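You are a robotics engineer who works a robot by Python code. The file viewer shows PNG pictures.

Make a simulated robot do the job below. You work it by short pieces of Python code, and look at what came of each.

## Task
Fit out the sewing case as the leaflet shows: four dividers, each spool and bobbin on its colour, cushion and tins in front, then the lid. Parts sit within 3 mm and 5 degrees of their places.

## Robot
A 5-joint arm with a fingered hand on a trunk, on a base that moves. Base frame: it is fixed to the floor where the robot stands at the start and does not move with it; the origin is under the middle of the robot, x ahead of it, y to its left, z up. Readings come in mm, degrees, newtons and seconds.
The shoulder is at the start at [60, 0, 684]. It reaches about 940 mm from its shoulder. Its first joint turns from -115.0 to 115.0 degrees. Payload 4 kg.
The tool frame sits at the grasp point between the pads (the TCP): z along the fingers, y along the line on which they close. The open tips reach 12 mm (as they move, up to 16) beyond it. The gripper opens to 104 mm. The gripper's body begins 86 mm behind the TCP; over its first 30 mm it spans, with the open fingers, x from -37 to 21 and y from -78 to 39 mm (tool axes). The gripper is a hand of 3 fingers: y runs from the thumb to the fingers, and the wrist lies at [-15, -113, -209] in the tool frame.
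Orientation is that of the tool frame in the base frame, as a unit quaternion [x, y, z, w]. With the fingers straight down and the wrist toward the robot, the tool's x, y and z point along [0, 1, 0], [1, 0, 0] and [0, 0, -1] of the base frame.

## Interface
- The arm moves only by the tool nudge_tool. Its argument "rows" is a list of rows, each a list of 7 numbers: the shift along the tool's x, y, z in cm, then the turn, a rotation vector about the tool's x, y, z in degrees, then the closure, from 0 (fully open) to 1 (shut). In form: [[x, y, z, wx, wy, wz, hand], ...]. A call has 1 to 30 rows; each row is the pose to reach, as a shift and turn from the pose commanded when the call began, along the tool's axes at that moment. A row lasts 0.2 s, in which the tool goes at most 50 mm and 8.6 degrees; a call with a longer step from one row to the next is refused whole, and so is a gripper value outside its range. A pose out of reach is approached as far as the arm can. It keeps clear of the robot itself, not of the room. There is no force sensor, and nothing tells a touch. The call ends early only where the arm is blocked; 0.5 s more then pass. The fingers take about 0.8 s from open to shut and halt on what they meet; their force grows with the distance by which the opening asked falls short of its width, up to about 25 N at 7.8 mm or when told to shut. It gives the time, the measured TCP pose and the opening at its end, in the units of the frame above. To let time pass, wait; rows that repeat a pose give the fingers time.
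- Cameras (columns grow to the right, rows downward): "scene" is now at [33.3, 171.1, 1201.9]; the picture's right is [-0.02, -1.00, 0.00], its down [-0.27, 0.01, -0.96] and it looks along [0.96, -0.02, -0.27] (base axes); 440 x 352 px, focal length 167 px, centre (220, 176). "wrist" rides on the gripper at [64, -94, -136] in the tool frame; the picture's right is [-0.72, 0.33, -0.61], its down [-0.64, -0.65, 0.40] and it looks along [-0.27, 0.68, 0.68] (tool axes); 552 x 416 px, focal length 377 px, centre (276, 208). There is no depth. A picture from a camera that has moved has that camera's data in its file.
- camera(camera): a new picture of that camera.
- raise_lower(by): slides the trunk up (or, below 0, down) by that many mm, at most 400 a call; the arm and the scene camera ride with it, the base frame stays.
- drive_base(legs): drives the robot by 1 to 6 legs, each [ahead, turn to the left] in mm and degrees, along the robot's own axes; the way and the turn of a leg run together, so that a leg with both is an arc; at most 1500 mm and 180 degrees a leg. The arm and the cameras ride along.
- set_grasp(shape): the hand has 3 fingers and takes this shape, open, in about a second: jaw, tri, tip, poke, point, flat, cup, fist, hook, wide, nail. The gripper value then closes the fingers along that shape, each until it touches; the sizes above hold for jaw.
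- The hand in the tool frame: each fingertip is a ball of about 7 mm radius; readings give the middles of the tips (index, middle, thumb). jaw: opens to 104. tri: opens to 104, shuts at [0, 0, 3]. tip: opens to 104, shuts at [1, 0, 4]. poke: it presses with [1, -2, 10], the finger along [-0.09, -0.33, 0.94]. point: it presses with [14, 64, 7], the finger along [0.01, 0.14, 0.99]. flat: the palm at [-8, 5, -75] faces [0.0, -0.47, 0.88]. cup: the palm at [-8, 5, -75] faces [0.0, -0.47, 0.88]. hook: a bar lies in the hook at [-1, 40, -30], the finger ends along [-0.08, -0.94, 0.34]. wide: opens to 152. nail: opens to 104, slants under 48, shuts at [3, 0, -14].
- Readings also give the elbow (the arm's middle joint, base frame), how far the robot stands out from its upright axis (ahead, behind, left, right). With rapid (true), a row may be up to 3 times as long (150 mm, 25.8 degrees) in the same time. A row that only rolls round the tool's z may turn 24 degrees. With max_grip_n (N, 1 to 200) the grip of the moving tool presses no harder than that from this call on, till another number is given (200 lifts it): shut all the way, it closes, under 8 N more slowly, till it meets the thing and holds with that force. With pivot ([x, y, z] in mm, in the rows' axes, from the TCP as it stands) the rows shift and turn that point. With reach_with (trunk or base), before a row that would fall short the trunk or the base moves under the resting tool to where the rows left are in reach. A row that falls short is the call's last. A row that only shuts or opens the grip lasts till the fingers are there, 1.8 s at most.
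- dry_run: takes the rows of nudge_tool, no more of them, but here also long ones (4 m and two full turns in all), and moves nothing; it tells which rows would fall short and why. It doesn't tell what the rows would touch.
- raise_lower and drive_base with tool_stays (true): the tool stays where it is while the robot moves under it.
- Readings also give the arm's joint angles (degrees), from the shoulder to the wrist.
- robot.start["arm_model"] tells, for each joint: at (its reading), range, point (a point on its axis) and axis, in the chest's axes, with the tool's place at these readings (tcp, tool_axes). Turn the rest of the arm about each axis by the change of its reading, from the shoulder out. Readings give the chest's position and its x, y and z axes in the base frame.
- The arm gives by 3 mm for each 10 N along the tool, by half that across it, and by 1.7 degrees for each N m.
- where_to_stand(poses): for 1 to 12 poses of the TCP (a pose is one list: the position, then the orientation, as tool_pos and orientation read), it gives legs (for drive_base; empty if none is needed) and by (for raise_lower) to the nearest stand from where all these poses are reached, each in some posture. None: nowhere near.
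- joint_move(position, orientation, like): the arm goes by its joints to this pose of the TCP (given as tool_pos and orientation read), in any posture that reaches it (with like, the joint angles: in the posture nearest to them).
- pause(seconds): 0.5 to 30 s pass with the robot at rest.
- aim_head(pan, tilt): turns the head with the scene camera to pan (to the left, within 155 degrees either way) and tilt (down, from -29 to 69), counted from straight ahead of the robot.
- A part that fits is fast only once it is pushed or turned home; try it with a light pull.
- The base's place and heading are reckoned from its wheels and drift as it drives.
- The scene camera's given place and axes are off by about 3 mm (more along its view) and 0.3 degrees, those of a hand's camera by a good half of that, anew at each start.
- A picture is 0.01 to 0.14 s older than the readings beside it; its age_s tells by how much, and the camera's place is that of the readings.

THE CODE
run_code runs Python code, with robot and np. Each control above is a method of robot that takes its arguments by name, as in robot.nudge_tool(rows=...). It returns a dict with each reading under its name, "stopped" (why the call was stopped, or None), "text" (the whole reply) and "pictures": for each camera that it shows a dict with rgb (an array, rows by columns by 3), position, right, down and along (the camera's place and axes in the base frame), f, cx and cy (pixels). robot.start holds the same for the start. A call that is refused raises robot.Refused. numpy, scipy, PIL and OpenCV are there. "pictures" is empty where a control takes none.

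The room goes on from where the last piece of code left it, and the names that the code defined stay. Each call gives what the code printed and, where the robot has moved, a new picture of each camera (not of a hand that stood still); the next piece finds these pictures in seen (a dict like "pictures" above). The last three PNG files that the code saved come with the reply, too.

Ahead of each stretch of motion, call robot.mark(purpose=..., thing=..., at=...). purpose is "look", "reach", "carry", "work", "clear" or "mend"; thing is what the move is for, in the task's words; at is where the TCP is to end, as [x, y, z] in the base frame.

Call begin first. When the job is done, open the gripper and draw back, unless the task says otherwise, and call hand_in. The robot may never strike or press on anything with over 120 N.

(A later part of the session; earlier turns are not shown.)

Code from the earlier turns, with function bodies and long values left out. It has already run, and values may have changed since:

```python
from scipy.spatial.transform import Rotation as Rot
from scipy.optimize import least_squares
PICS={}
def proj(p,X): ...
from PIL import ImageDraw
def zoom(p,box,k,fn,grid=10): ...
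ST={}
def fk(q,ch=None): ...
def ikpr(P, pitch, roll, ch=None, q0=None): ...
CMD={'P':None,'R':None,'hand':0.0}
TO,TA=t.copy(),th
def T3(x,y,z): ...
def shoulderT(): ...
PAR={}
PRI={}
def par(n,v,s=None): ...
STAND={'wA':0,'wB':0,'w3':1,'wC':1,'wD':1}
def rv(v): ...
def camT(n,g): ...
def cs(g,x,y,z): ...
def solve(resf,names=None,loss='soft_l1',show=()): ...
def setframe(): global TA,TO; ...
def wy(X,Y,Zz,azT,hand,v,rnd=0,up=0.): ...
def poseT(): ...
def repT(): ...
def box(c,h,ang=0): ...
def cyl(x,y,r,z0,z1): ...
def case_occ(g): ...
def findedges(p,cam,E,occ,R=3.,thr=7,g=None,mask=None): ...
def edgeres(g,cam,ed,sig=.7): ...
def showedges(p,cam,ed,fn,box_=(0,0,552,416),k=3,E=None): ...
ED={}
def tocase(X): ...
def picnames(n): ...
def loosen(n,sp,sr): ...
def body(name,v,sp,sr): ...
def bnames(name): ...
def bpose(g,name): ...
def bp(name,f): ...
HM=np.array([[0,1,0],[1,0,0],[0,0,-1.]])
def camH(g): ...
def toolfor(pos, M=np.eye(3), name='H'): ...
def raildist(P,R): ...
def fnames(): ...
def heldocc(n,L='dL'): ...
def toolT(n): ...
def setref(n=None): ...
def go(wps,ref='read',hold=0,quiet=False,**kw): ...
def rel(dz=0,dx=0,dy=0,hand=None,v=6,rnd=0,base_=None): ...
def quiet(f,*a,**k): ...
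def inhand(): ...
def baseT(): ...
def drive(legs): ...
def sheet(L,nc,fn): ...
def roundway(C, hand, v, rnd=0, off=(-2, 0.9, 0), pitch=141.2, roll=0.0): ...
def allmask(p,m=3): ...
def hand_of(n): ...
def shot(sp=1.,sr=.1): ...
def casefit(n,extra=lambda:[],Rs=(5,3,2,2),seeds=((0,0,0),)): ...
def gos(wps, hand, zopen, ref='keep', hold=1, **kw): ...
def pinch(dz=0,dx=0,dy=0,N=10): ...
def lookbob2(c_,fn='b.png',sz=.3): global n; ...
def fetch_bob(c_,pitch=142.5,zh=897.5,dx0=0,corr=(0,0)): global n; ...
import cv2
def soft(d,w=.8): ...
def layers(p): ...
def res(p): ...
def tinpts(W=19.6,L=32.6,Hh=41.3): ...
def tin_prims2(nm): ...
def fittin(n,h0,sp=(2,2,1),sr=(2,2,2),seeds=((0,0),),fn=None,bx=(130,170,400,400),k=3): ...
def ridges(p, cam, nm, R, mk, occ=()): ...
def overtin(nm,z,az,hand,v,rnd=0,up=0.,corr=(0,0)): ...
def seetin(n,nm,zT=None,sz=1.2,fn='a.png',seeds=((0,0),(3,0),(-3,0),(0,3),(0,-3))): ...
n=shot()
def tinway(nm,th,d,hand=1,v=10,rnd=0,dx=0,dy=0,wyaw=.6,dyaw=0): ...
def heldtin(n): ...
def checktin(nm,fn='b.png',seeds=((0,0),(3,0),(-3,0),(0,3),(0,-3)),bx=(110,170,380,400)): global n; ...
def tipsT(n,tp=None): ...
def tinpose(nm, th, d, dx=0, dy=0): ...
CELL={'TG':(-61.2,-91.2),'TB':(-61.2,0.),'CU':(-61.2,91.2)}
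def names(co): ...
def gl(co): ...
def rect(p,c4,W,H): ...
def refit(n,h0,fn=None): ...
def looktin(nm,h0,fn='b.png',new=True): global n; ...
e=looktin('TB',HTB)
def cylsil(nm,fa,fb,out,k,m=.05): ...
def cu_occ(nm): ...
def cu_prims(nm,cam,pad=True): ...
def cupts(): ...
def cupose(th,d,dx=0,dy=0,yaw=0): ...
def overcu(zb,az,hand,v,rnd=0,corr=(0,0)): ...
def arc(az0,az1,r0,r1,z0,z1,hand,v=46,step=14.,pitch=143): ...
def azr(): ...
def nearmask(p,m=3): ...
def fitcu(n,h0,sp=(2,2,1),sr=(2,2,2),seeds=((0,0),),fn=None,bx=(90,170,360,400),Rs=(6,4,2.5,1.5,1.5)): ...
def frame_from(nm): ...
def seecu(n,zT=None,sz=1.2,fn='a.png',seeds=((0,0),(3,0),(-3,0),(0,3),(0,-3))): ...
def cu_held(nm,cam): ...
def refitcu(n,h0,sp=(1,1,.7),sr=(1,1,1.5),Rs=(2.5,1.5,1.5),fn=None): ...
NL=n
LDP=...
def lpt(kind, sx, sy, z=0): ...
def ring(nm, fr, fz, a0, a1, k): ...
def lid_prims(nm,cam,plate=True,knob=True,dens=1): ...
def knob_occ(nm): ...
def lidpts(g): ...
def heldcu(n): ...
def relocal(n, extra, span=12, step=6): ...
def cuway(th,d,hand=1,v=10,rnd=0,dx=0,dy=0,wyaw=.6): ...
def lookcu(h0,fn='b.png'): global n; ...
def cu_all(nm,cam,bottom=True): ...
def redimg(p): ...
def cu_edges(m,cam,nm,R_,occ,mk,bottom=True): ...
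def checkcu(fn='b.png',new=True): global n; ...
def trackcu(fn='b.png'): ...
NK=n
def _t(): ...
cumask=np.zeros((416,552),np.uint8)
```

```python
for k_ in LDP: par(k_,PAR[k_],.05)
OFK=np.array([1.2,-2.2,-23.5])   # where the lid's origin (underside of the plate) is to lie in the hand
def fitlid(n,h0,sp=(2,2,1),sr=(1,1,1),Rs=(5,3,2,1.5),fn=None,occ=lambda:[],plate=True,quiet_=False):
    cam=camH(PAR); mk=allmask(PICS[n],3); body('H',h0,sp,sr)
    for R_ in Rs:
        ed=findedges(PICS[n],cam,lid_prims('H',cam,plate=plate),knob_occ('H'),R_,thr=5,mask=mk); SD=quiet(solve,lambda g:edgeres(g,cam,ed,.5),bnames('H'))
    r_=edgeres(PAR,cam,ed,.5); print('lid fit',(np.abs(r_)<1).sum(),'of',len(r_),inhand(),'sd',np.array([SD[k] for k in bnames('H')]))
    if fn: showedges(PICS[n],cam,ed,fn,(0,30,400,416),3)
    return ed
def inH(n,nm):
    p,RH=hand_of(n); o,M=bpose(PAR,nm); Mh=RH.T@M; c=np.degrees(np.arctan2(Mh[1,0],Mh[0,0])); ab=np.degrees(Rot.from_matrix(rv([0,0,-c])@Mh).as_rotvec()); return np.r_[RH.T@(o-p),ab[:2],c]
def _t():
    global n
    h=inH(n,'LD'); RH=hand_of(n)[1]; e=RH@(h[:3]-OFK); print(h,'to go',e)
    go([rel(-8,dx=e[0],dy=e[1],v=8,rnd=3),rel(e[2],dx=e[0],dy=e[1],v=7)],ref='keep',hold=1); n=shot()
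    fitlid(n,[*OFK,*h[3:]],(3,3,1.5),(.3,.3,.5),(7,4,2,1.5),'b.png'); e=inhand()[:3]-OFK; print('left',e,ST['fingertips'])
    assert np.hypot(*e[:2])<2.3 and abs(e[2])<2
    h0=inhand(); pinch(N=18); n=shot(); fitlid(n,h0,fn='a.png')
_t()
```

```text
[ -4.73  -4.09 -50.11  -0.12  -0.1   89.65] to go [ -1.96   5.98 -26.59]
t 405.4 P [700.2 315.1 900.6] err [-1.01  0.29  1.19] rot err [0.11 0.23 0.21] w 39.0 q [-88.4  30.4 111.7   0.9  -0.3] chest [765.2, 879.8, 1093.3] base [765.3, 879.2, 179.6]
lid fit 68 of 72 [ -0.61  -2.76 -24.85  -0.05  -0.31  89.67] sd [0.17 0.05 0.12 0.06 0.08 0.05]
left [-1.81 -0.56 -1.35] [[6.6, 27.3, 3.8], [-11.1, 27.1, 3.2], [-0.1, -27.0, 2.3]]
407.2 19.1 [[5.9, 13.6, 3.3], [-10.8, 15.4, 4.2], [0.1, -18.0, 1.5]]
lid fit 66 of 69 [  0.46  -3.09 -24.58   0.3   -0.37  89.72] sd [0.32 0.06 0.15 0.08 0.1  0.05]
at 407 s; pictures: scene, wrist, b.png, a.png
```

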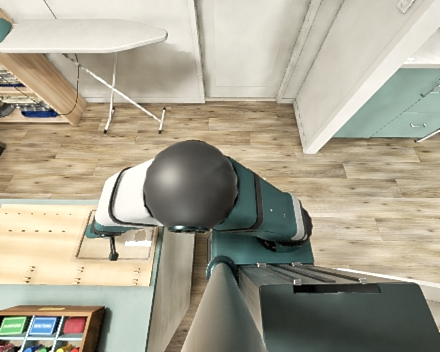

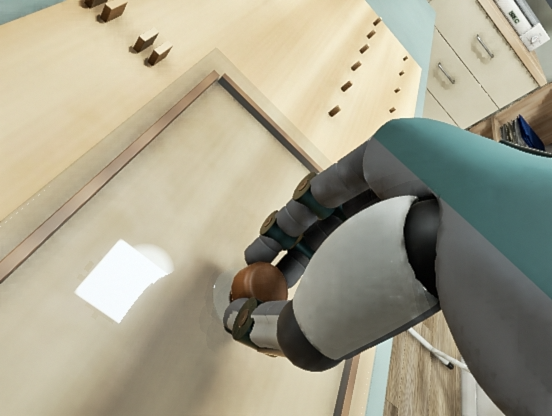

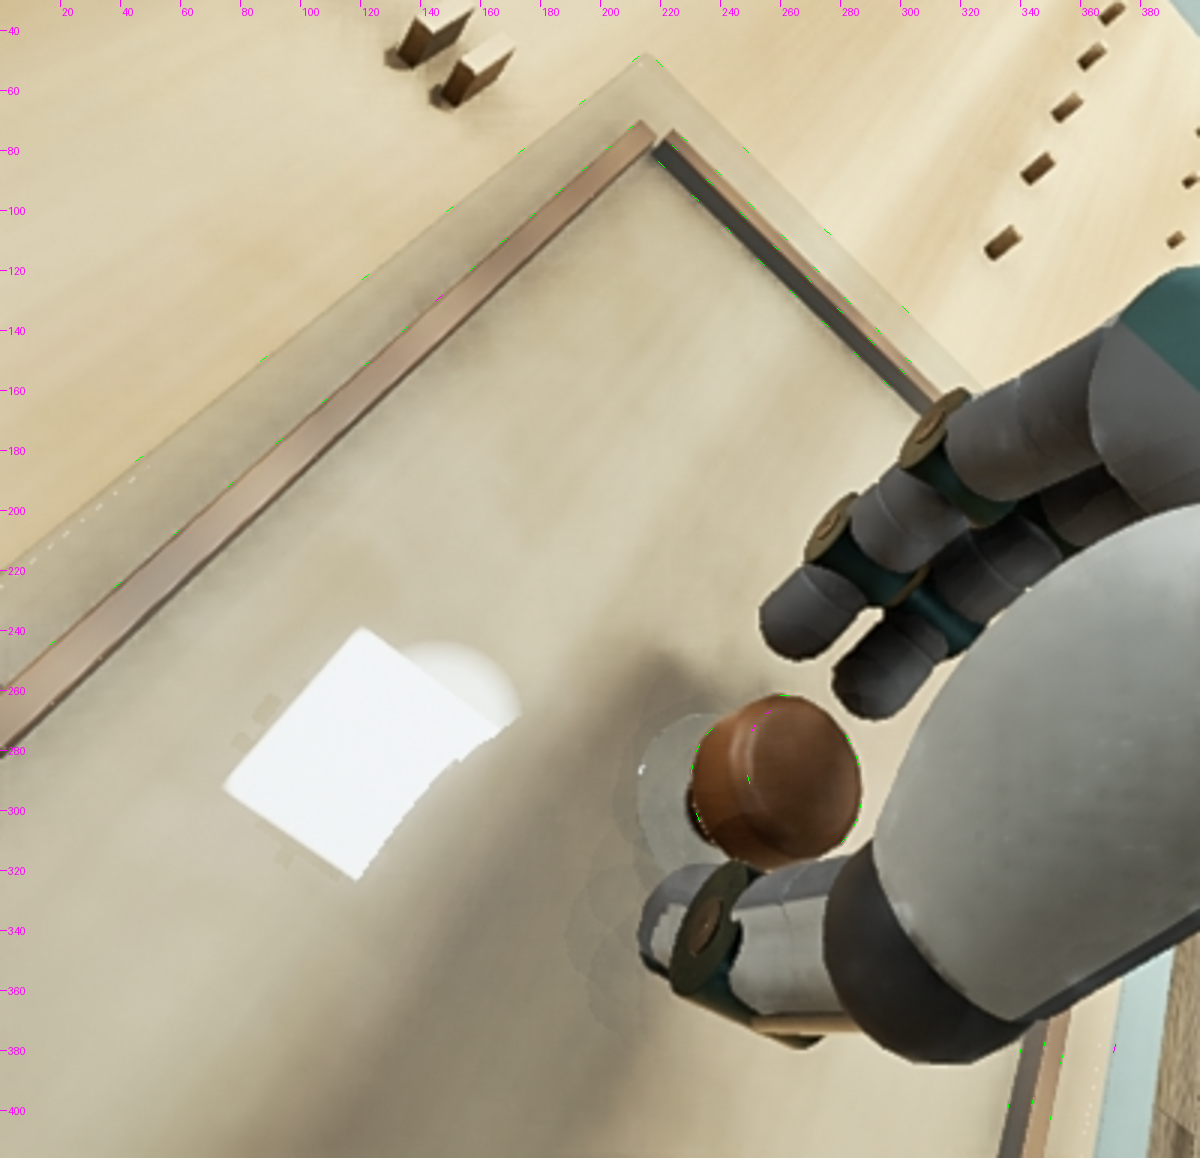

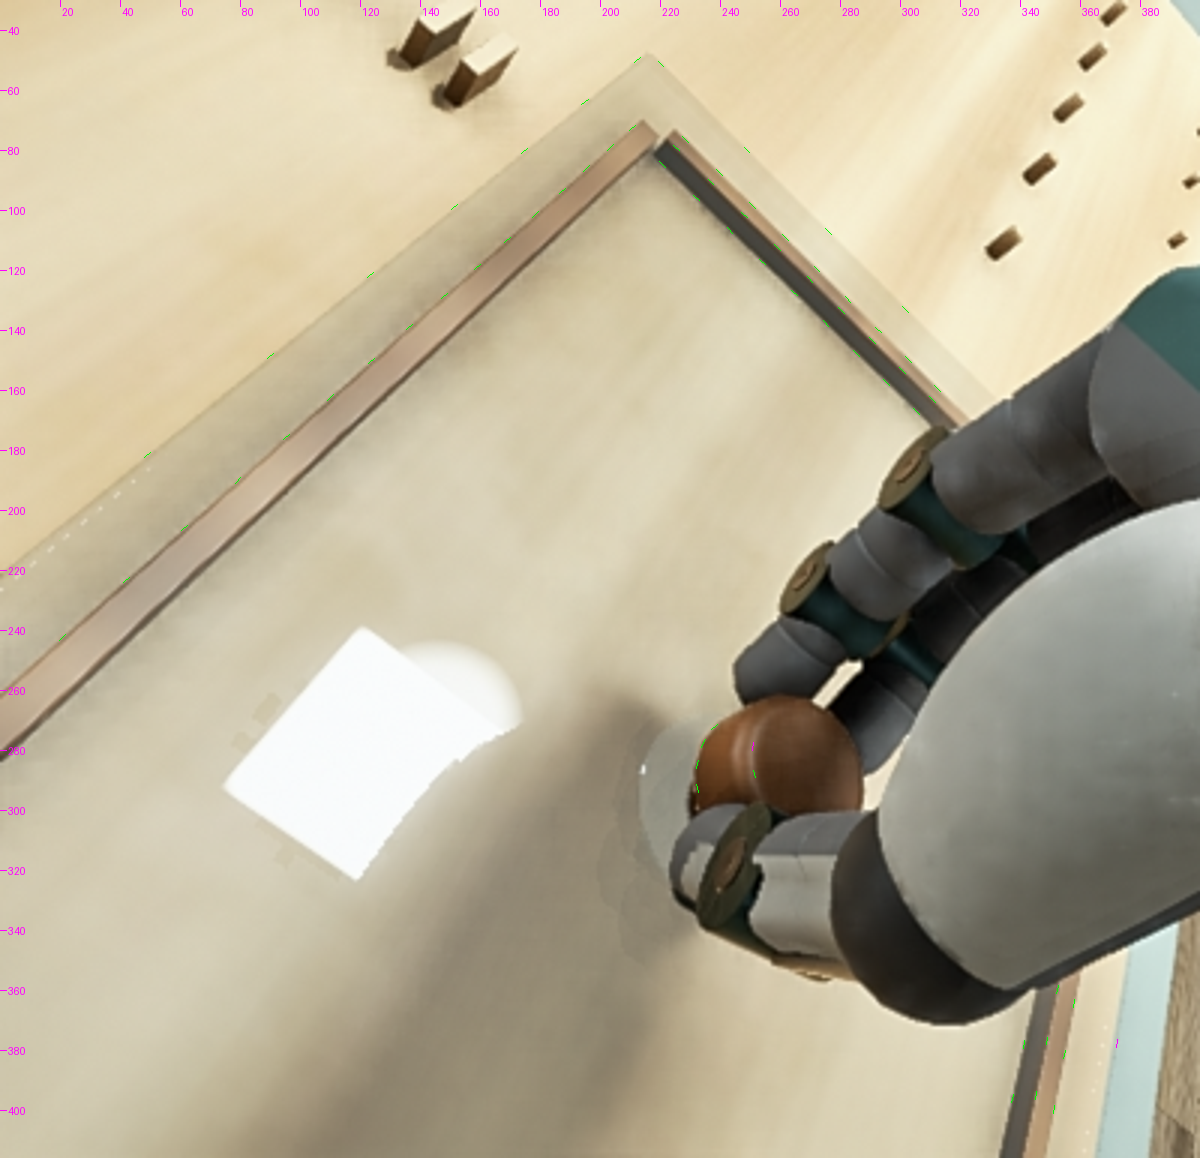

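```python
def _t():
    global n
    robot.mark(purpose='carry',thing='lid',at=T3(PAR['cx'],PAR['cy'],950).tolist())
    h0=inhand(); go([rel(8,v=4),rel(985-CMD['P'][2],v=20)],ref='keep',hold=1); print(ST['fingertips']); n=shot(); fitlid(n,h0,(2,2,1),(2,2,2),(9,6,3,2,1.5),fn='a.png')
_t()
```

```text
t 409.0 P [699.7 315.2 984.4] err [-1.51  0.39 -0.6 ] rot err [0.   0.22 0.11] w 17.4 q [-88.4  21.1 109.4  12.6  -0.4] chest [765.2, 879.8, 1093.3] base [765.3, 879.2, 179.6]
[[5.4, 12.9, 2.8], [-11.2, 14.0, 2.9], [-0.3, -17.1, 3.4]]
lid fit 27 of 53 [  0.07  -3.26 -25.62   1.06  -0.86  90.7 ] sd [0.35 0.06 0.17 0.09 0.12 0.06]
at 409 s; pictures: scene, wrist, a.png
```

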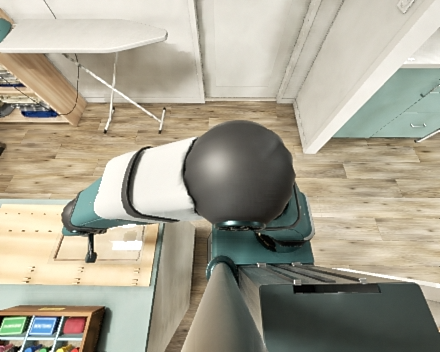

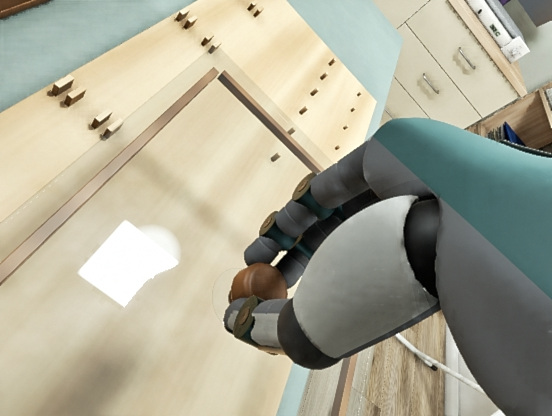

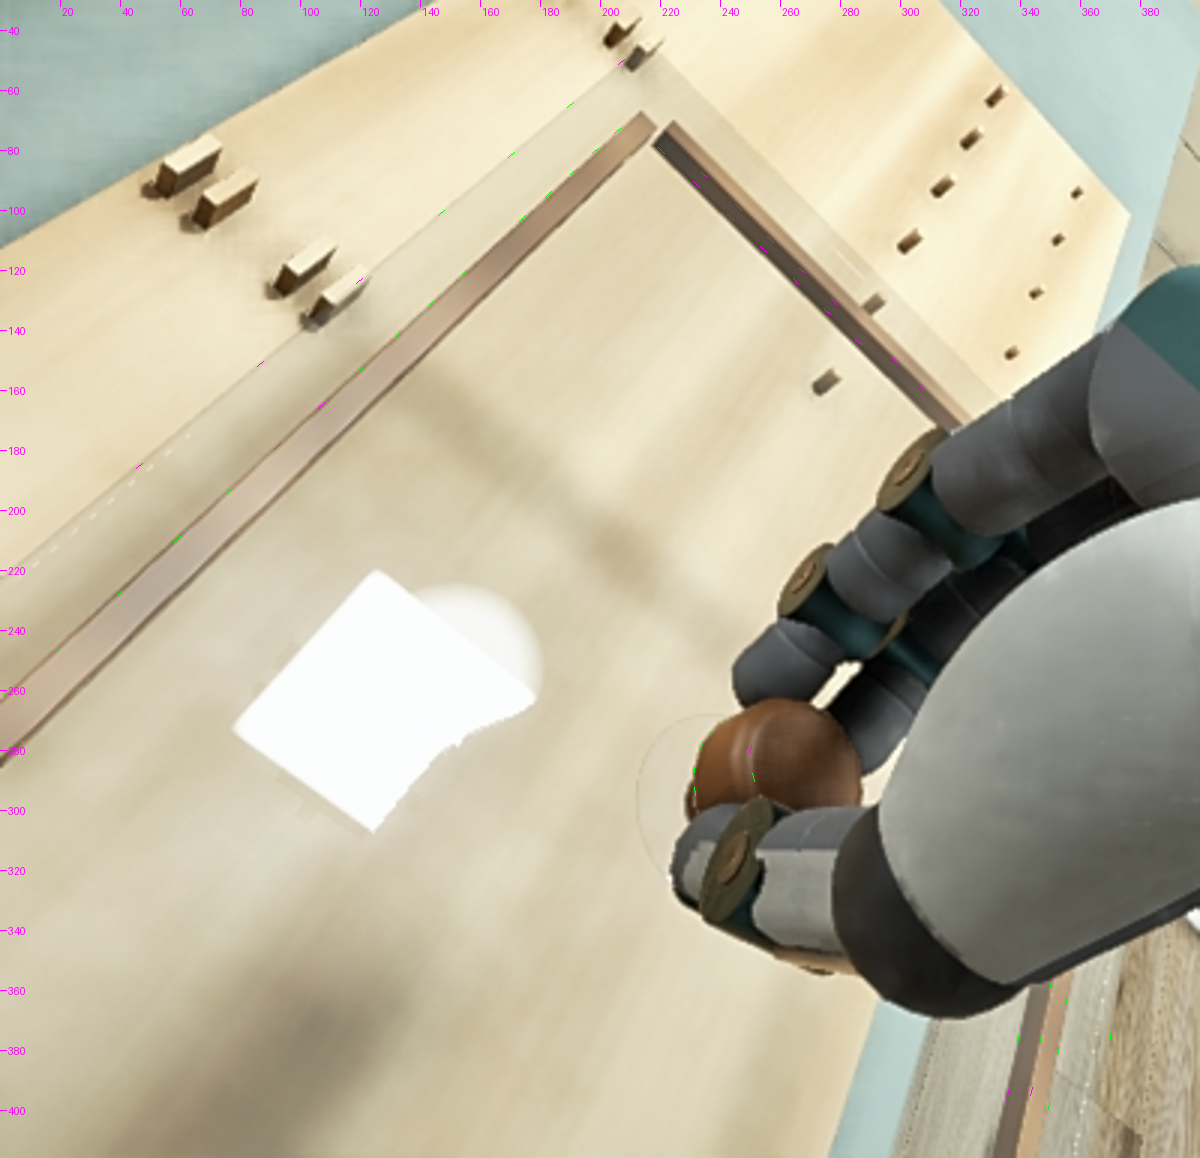

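```python
def fitlid2(n,h0,seeds=((0,0,0),),sp=(1,1,.7),sr=(2,2,2),Rs=(3,2,1.5),fn=None,plate=True,knob=True):
    cam=camH(PAR); mk=allmask(PICS[n],3); best=None
    for sd in seeds:
        body('H',h0,sp,sr)
        for k,v in zip('abc',sd): PAR['H'+k]+=v
        for R_ in Rs:
            ed=findedges(PICS[n],cam,lid_prims('H',cam,plate=plate,knob=knob,dens=1.5),knob_occ('H'),R_,thr=5,mask=mk); SD=quiet(solve,lambda g:edgeres(g,cam,ed,.5),bnames('H'))
        r_=edgeres(PAR,cam,ed,.5); sc=(np.abs(r_)<1).sum()
        if best is None or sc>best[0]: best=(sc,inhand(),ed,len(r_),SD)
    PAR.update(zip(bnames('H'),best[1])); print('lid fit',best[0],'of',best[3],inhand(),'sd',np.array([best[4][k] for k in bnames('H')]))
    if fn: showedges(PICS[n],cam,best[2],fn,(0,30,400,416),3)
    return best[2]
def _t():
    fitlid2(n,[0,-3,-25,0,0,89.7],[(a,b,c) for a in (-3,-2,-1,0,1) for b in (-1,0,1) for c in (0,.7)],fn='a.png')
    o,M=heldocc(n); print('lid in T: tilt',np.degrees(M[2,:2]),'yaw',np.degrees(np.arctan2(M[1,0],M[0,0])))
    p,R=toolfor(cs(PAR,0,0,PAR['zt']),rv([0,0,PAR['ca']])); print(p,raildist(p,R),baseT())
_t()
```

```text
lid fit 101 of 104 [  0.68  -3.06 -25.22  -0.41  -1.13  90.3 ] sd [0.29 0.05 0.12 0.08 0.09 0.04]
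lid in T: tilt [ 0.81 -0.31] yaw 0.5687856061525174
[ 456.9  -288.82  950.62] (np.float64(-350.09188370859744), np.float64(636.416984290344), array([525.23, 419.18])) [ 175.27  409.79 -178.46]
at 409 s; pictures: a.png
```

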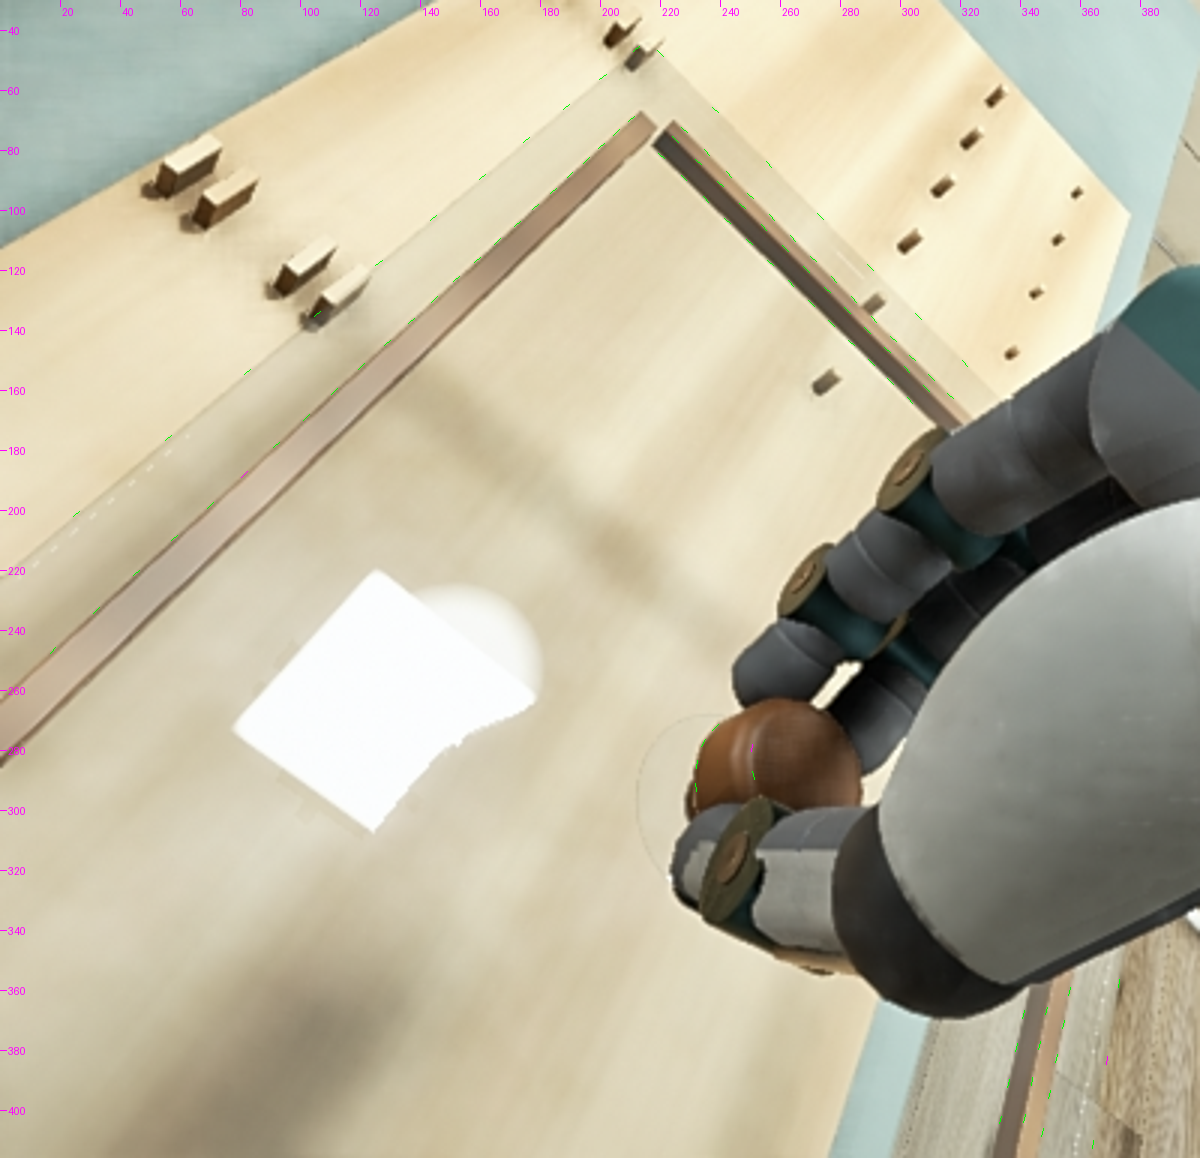

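```python
def lidocc(n):
    o,M=heldocc(n); g_=PAR; O=[]
    for s in (1,-1):
        O.append(box(o+M@[s*(g_['lpA']-2.5),0,-3],(4.5,g_['lpB'],4.5),M)); O.append(box(o+M@[0,s*(g_['lpB']-2.5),-3],(g_['lpA'],4.5,4.5),M))
        O.append(box(o+M@[s*g_['ldA'],0,2],(1.6,g_['ldB'],3),M)); O.append(box(o+M@[0,s*g_['ldB'],2],(g_['ldA'],1.6,3),M))
    return O+[cyl(o[0],o[1],18,o[2],o[2]+28)]
def _t():
    global n
    robot.mark(purpose='carry',thing='lid',at=T3(PAR['cx'],PAR['cy'],950).tolist())
    h0=inhand(); drive([[-341,-1.4]]); repT(); print(ST['fingertips']); n=shot(1.5,.15)
    fitlid2(n,h0,[(a,b,c) for a in (-1,0,1) for b in (-1,0,1) for c in (-.6,0,.6)],fn='a.png')
    relocal(n,lambda:lidocc(n),6,6); showedges(PICS[n],camT(n,PAR),ED[n],'b.png',(0,0,420,416),3)
    o,M=heldocc(n); print('lid in T',o,'tilt',np.degrees(M[2,:2]),'yaw',np.degrees(np.arctan2(M[1,0],M[0,0])))
    p,R=toolfor(cs(PAR,0,0,PAR['zt']),rv([0,0,PAR['ca']])); print(p,raildist(p,R))
_t()
```

```text
plan [ 516.22  414.77 -179.86]
None t 411.2 base T [ 520.63  413.77 -179.76]
  T: [ 459.91 -151.81  984.  ] closing az -91.27 up -0.11 tilt -0.12 w 17.4
[[5.4, 12.9, 2.8], [-11.2, 14.0, 2.9], [-0.3, -17.1, 3.4]]
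lid fit 86 of 99 [ -0.05  -3.18 -25.55  -0.52  -1.17  90.22] sd [0.31 0.05 0.12 0.08 0.09 0.05]
located 129 of 148 sd [np.float64(0.49), np.float64(0.37), np.float64(0.04)] pz 0.5 base [ 520.54  418.35 -179.93] shoulder [461.29 416.74]
lid in T [ 456.84 -148.69  959.25] tilt [ 1.08 -0.45] yaw -1.1399208760373813
[ 457.04 -289.6   950.93] (np.float64(-4.596426483582287), np.float64(638.2161279247804), array([525.13, 418.35]))
at 411 s; pictures: scene, wrist, a.png, b.png
```

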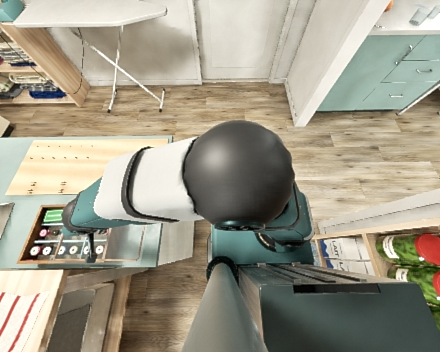

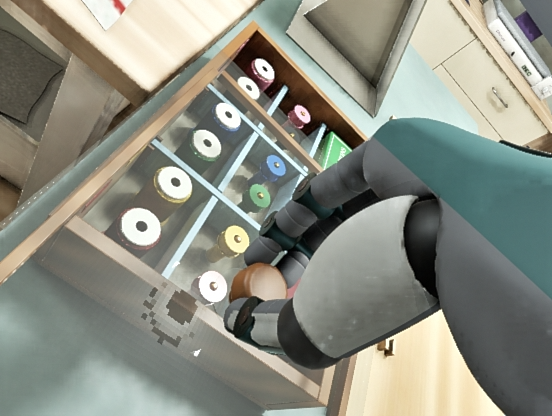

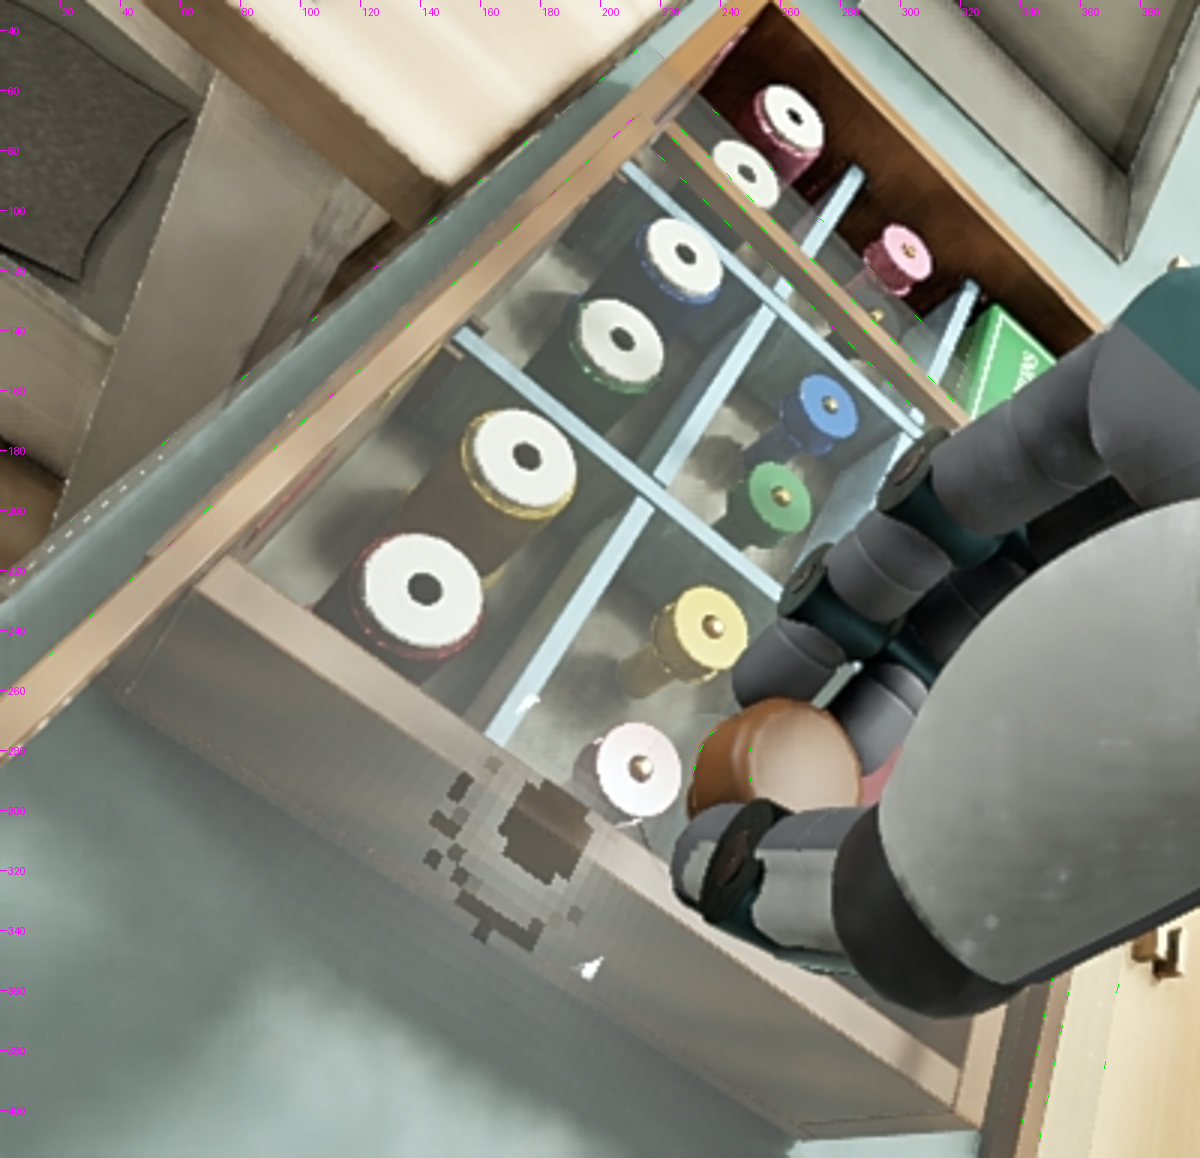

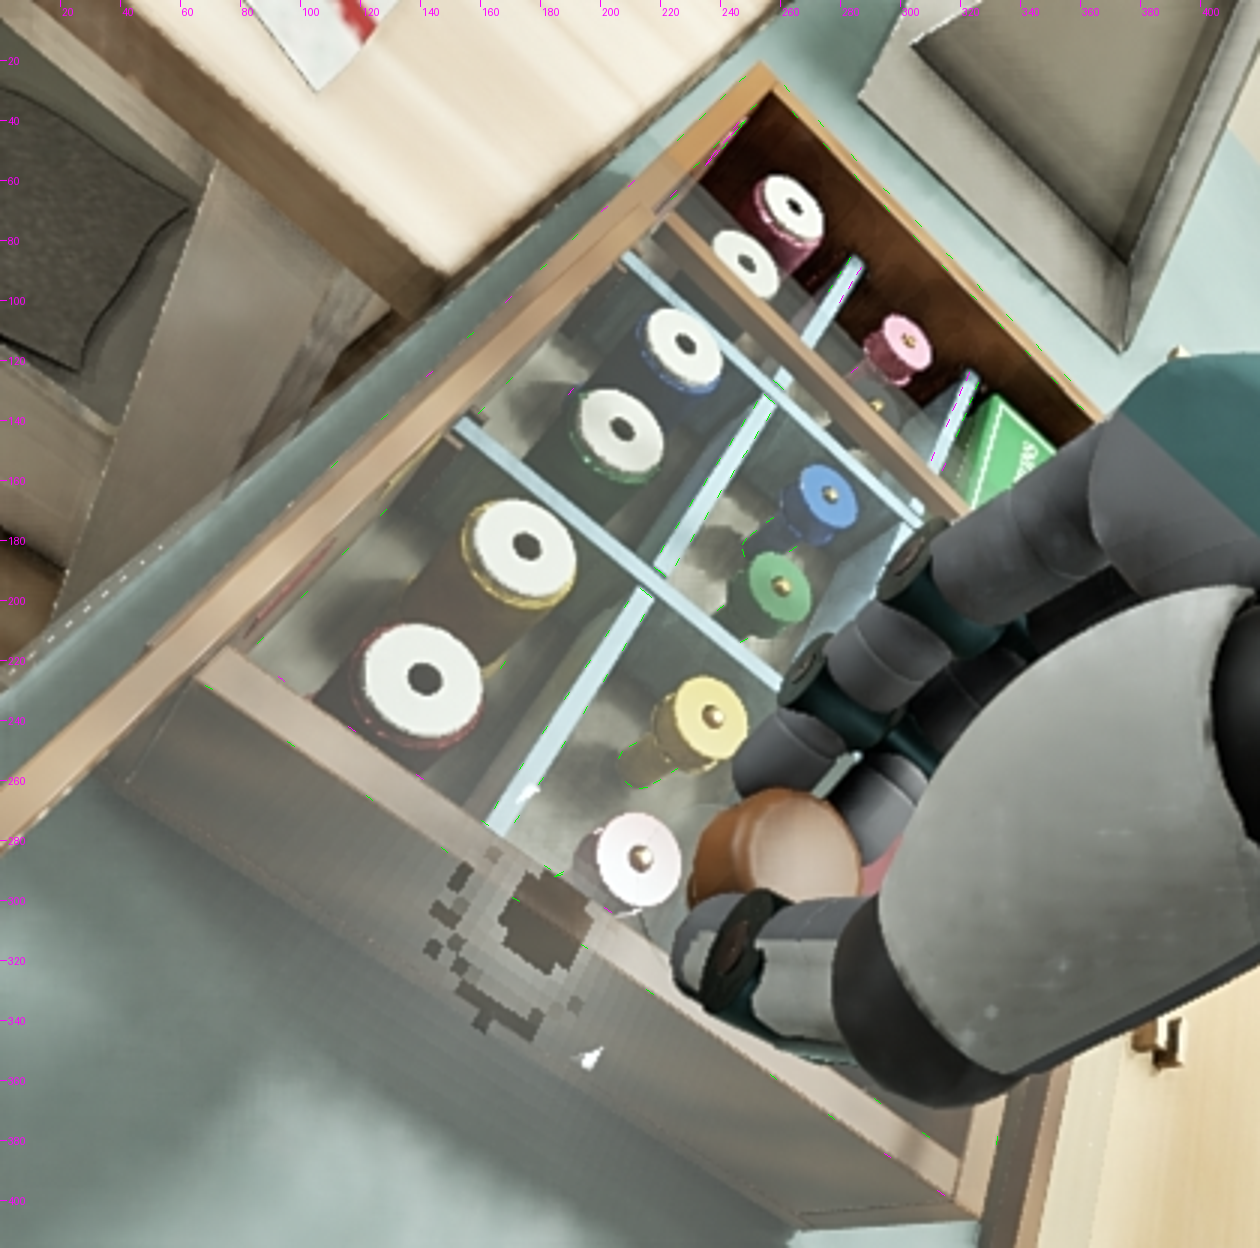

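```python
def knob_edges(n,cam,R_):
    mk=nearmask(PICS[n],1); E={}
    E['kfar']=ring('H',lambda g:g['knR']-.3*g['knB'],lambda g:g['knH']-.3*g['knB'],100,260,24)
    E['kbot']=ring('H',lambda g:g['knR']-.3*g['knB'],lambda g:g['knL']+.3*g['knB'],-75,75,18)
    return findedges(PICS[n],cam,E,knob_occ('H'),R_,thr=8,mask=mk)
def fitlid3(n,h0,sp=(1,1,.7),sr=(1,1,1),Rs=(2,1.5,1.5),fn=None,skip=()):
    cam=camH(PAR); mk=allmask(PICS[n],3); body('H',h0,sp,sr)
    for R_ in Rs:
        E={k:v for k,v in lid_prims('H',cam,knob=False,dens=1.5).items() if k not in skip}
        ed=findedges(PICS[n],cam,E,knob_occ('H'),R_,thr=5,mask=mk)+knob_edges(n,cam,R_+.5); SD=quiet(solve,lambda g:edgeres(g,cam,ed,.5),bnames('H'))
    r_=edgeres(PAR,cam,ed,.5); print(n,'lid fit',(np.abs(r_)<1).sum(),'of',len(r_),inhand(),'sd',np.array([SD[k] for k in bnames('H')]))
    print({e_[0]:round(float(edgeres(PAR,cam,[e_],1.).mean()),2) for e_ in ed})
    if fn: showedges(PICS[n],cam,ed,fn,(200,240,310,340),8)
    return ed
def _t():
    h=inhand(); print(n)
    fitlid3('p150',[-.6,-2.8,-24.85,0,-.3,89.67]); fitlid3('p151',[0,-3,-24.6,.2,-.35,89.7]); fitlid3('p152',[.4,-3.06,-25.2,-.4,-1.1,90.3],fn='a.png'); fitlid3(n,h,fn='b.png')
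_t()
```

```text
p153
p150 lid fit 115 of 125 [ -0.64  -2.72 -24.87  -0.08  -0.27  89.66] sd [0.1  0.04 0.09 0.04 0.07 0.04]
{'lo1': 0.01, 'pl1': -0.11, 'lo-1': -0.27, 'li-1': -0.06, 'lib-1': -0.1, 'pl-1': 1.38, 'so-1': -0.04, 'si-1': -0.03, 'sib-1': -0.01, 'ps-1': 0.18, 'kfar': -0.1, 'kbot': -0.27}
p151 lid fit 114 of 124 [ -0.46  -3.08 -24.64  -0.02  -0.34  89.67] sd [0.12 0.04 0.1  0.05 0.07 0.04]
{'lo1': 0.05, 'pl1': -0.12, 'lo-1': -0.18, 'li-1': -0.02, 'lib-1': -0.06, 'pl-1': 1.36, 'so-1': -0.04, 'si-1': -0.04, 'sib-1': -0.01, 'ps-1': 0.2, 'kfar': -0.08, 'kbot': -0.26}
p152 lid fit 115 of 121 [ -0.27  -3.03 -25.3   -0.74  -1.08  90.25] sd [0.12 0.04 0.1  0.05 0.07 0.04]
{'lo1': -0.01, 'pl1': 0.03, 'lo-1': -0.19, 'li-1': 0.15, 'lib-1': -0.01, 'pl-1': 0.58, 'so-1': -0.13, 'si-1': -0.05, 'sib-1': 0.09, 'ps-1': 0.18, 'kfar': -0.04, 'kbot': -0.2}
p153 lid fit 93 of 118 [ -0.16  -3.11 -25.75  -0.67  -1.03  90.16] sd [0.12 0.04 0.11 0.05 0.07 0.05]
{'lo1': -0.24, 'pl1': 0.45, 'lo-1': -0.11, 'li-1': -0.02, 'pl-1': 0.16, 'so-1': 0.13, 'si-1': -0.02, 'sib-1': -0.26, 'ps-1': 0.17, 'kfar': 0.06, 'kbot': -0.14}
at 411 s; pictures: a.png, b.png
```

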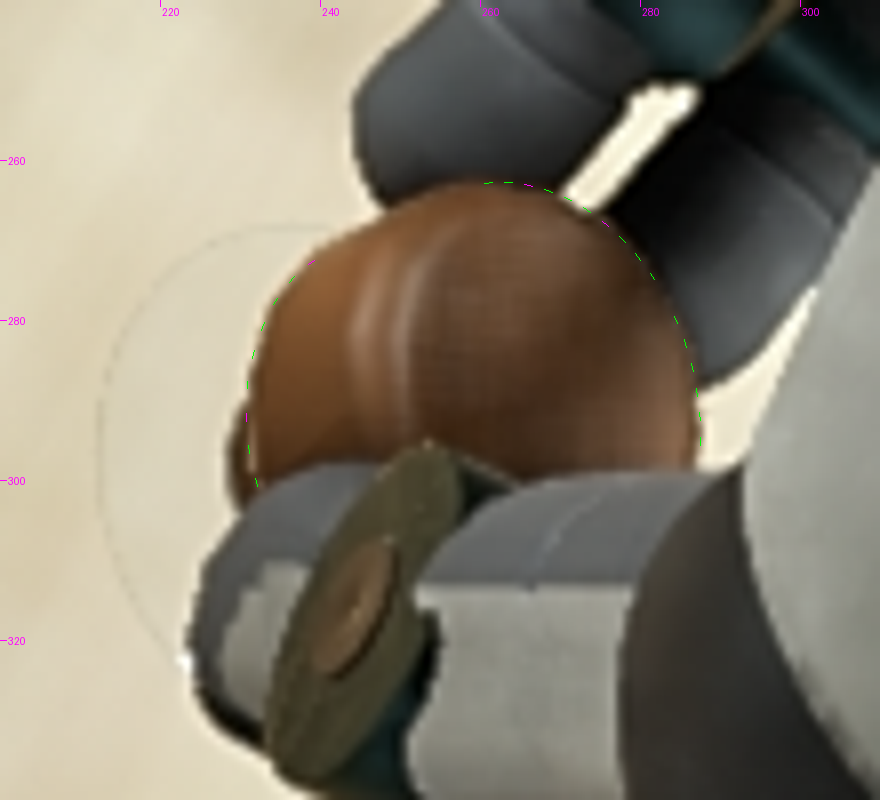

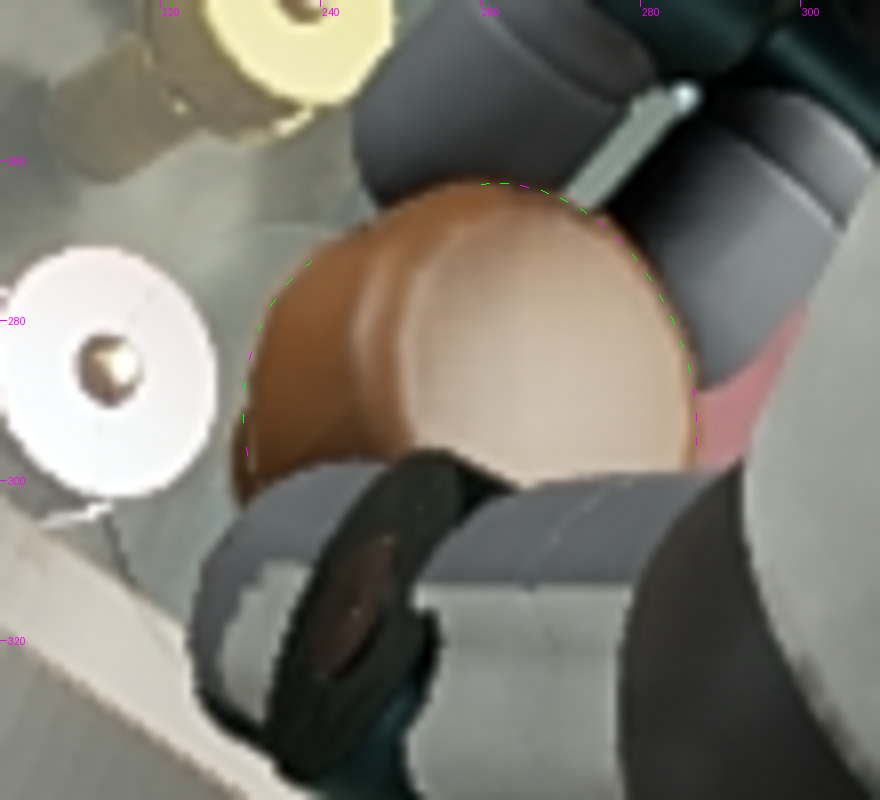

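```python
def lidway(dz,hand=1,v=10,rnd=0,dx=0,dy=0):
    Eb=T3(*cs(PAR,dx,dy,PAR['zt']+dz)); Md=rv([0,0,TA+PAR['ca']]); oh,Mh=bpose(PAR,'H'); et=HM.T@oh; Mt=HM.T@Mh; q0,_=ikpr(Eb+[0,0,25],143,0); Wt=np.array([3,1,4])
    def f(q):
        p,R=fk(q); r=rv([0,0,-TA])@Rot.from_matrix(R@Mt@Md.T).as_rotvec(); return np.r_[10*(p+R@et-Eb),100*r*Wt]
    s=least_squares(f,q0); q=s.x; lidway.err=np.degrees(s.fun[3:]/100/Wt); lidway.q=q
    if np.linalg.norm(s.fun[:3])>2: raise Exception('no pose')
    return (fk(q)[0],q[1:4].sum(),q[4],hand,v,rnd)
def lidrep(n):
    o,M=heldocc(n); A,B,w,G,h=[PAR[k] for k in ('lpA','lpB','lpW','lpG','lpH')]; A+=.2; B+=.4
    e=np.r_[tocase(o),o[2]-PAR['zt']]; print('lid off',e,'tilt (x,y rise)',np.degrees(M[2,:2]),'yaw %.2f'%(np.degrees(np.arctan2(M[1,0],M[0,0]))-PAR['ca']),'TCP',toolT(n)[0])
    for sx in (1,-1):
        row=[]
        for sy in (1,-1):
            l=o+M@[sx*A,sy*(B-6),-h]; s=o+M@[sx*(A-6),sy*B,-h]; row.append('x gap %.2f y gap %.2f lip over rim %.1f'%(PAR['a']-sx*tocase(l)[0],PAR['b']-sy*tocase(s)[1],l[2]-PAR['zt']))
        print(('back  ' if sx>0 else 'front '),' left:',row[0],'| right:',row[1])
    return e,M
def looklid(h0,skip=(),sr=(.3,.3,.3)):
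    global n
    n=shot(); ed=fitlid3(n,h0,(.5,.5,.4),sr,skip=skip); showedges(PICS[n],camH(PAR),ed,'a.png',(0,30,400,416),3)
    casefit(n,lambda:lidocc(n)); showedges(PICS[n],camT(n,PAR),ED[n],'b.png',(0,30,400,416),3); return lidrep(n)
HLD=[-.2,-3.07,-25.5,-.7,-1.05,90.2]
def _t():
    global e
    PAR.update(zip(bnames('H'),HLD)); w=lidway(13,v=10); print(lidway.err,lidway.q)
    go([lidway(31,v=24,rnd=14),w],hold=2); e,M=looklid(HLD)
_t()
```

```text
[-0.  -0.1  0. ] [-88.56  44.67  73.33  25.67  -1.65]
t 413.3 P [1025.   165.   965.3] err [-0.02 -0.64  1.4 ] rot err [-0.02  0.09  0.12] w 17.2 q [-88.6  44.5  73.4  25.7  -1.6] chest [1111.4, 869.7, 1093.3] base [1110.4, 871.5, 178.3]
p154 lid fit 74 of 107 [ -0.77  -3.12 -25.37  -0.17  -0.94  90.56] sd [0.12 0.05 0.11 0.05 0.07 0.05]
{'lo1': 0.09, 'pl1': -0.08, 'lo-1': -0.56, 'li-1': -0.36, 'lib-1': 0.73, 'pl-1': -0.7, 'so-1': -0.1, 'si-1': -0.01, 'sib-1': -0.09, 'ps-1': 0.12, 'kfar': 0.14, 'kbot': -0.08}
case 56 of 85 [ 0.95 -0.18  0.29  0.06  0.12  0.09]
lid off [ 1.7  -0.78 14.58] tilt (x,y rise) [-0.11  0.65] yaw 0.53 TCP [ 458.62 -291.21  965.33]
back    left: x gap 0.76 y gap 1.37 lip over rim 9.8 | right: x gap -1.59 y gap 1.47 lip over rim 7.0
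front   left: x gap 1.79 y gap 2.90 lip over rim 10.2 | right: x gap 4.13 y gap -0.06 lip over rim 7.3
at 413 s; pictures: scene, wrist, a.png, b.png
```

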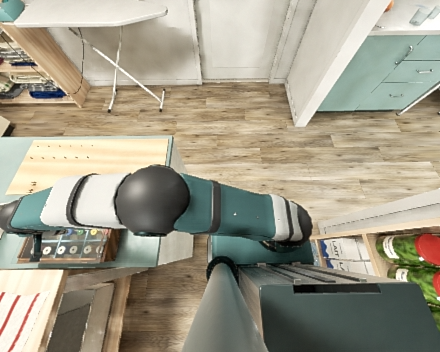

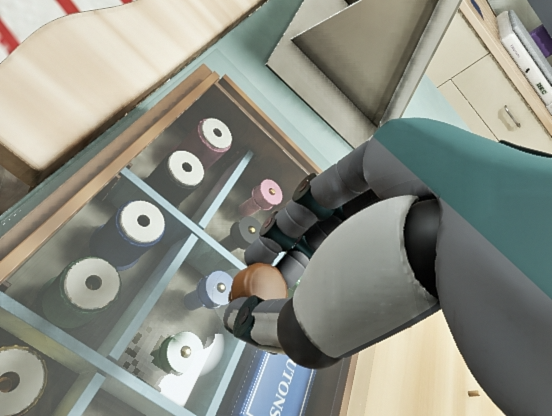

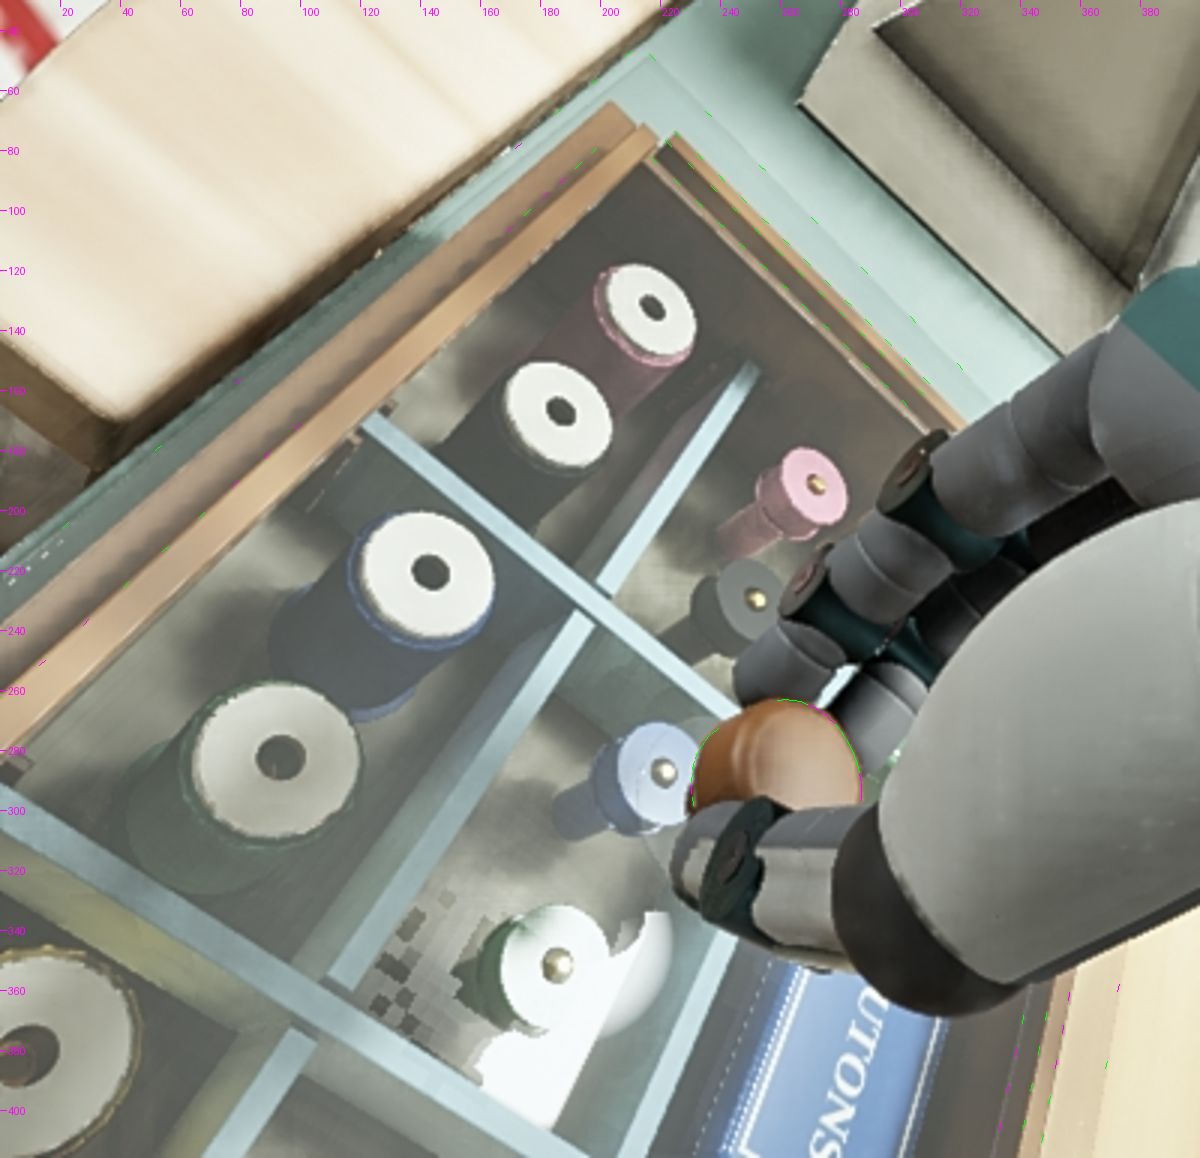

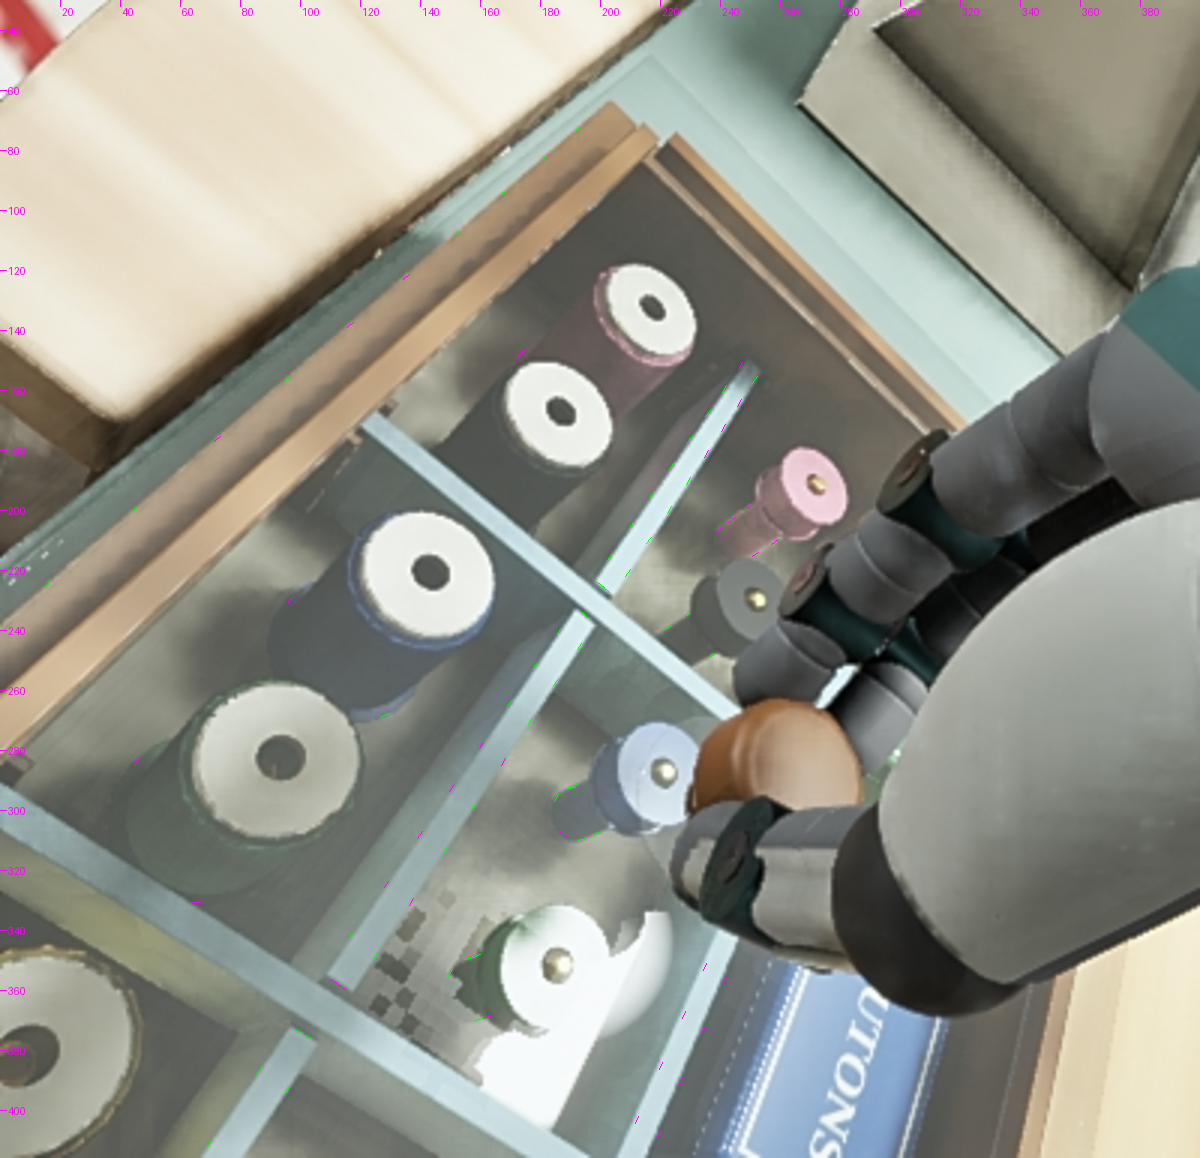

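```python
def drawmodel(n,bx,k,lines=True):
    im=zoom(PICS[n],bx,k,None,10); d=ImageDraw.Draw(im); ct=camT(n,PAR); ch=camH(PAR)
    def ln(c,A,B,col):
        X=np.array(A)+(np.array(B)-np.array(A))*np.linspace(0,1,300)[:,None]; X=X[(X-c['position'])@c['along']>30]; uv=(proj(c,X)-bx[:2])*k
        for i in range(0,len(uv)-1,3): d.line([*uv[i],*uv[i+1]],fill=col)
    if lines:
        for t in (0,PAR['tw']):
            a,b=PAR['a']+t,PAR['b']+t; C=[cs(PAR,x,y,PAR['zt']) for x,y in ((a,b),(a,-b),(-a,-b),(-a,b))]
            for i in range(4): ln(ct,C[i],C[(i+1)%4],(0,255,255))
        P=lambda *a:bp('H',lpt(*a))(PAR)
        for s in (1,-1):
            for kd,z in (('o',0),('i',0),('i',1)):
                ln(ch,P('l'+kd,s,1,z),P('l'+kd,s,-1,z),(255,0,0) if z else (0,255,0)); ln(ch,P('s'+kd,1,s,z),P('s'+kd,-1,s,z),(255,0,0) if z else (0,255,0))
            ln(ch,P('p',s,1),P('p',s,-1),(255,255,0)); ln(ch,P('p',1,s),P('p',-1,s),(255,255,0))
    return np.array(im)
def _t():
    B=[(175,40,255,120),(310,340,390,420),(0,195,80,275)]
    sheet([drawmodel(n,b,7,False) for b in B]+[drawmodel(n,b,7) for b in B],3,'a.png')
    sheet([np.array(zoom(PICS['p152'],b,7,None,10)) for b in B],3,'b.png')
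_t()
```

```text
at 413 s; pictures: a.png, b.png
```

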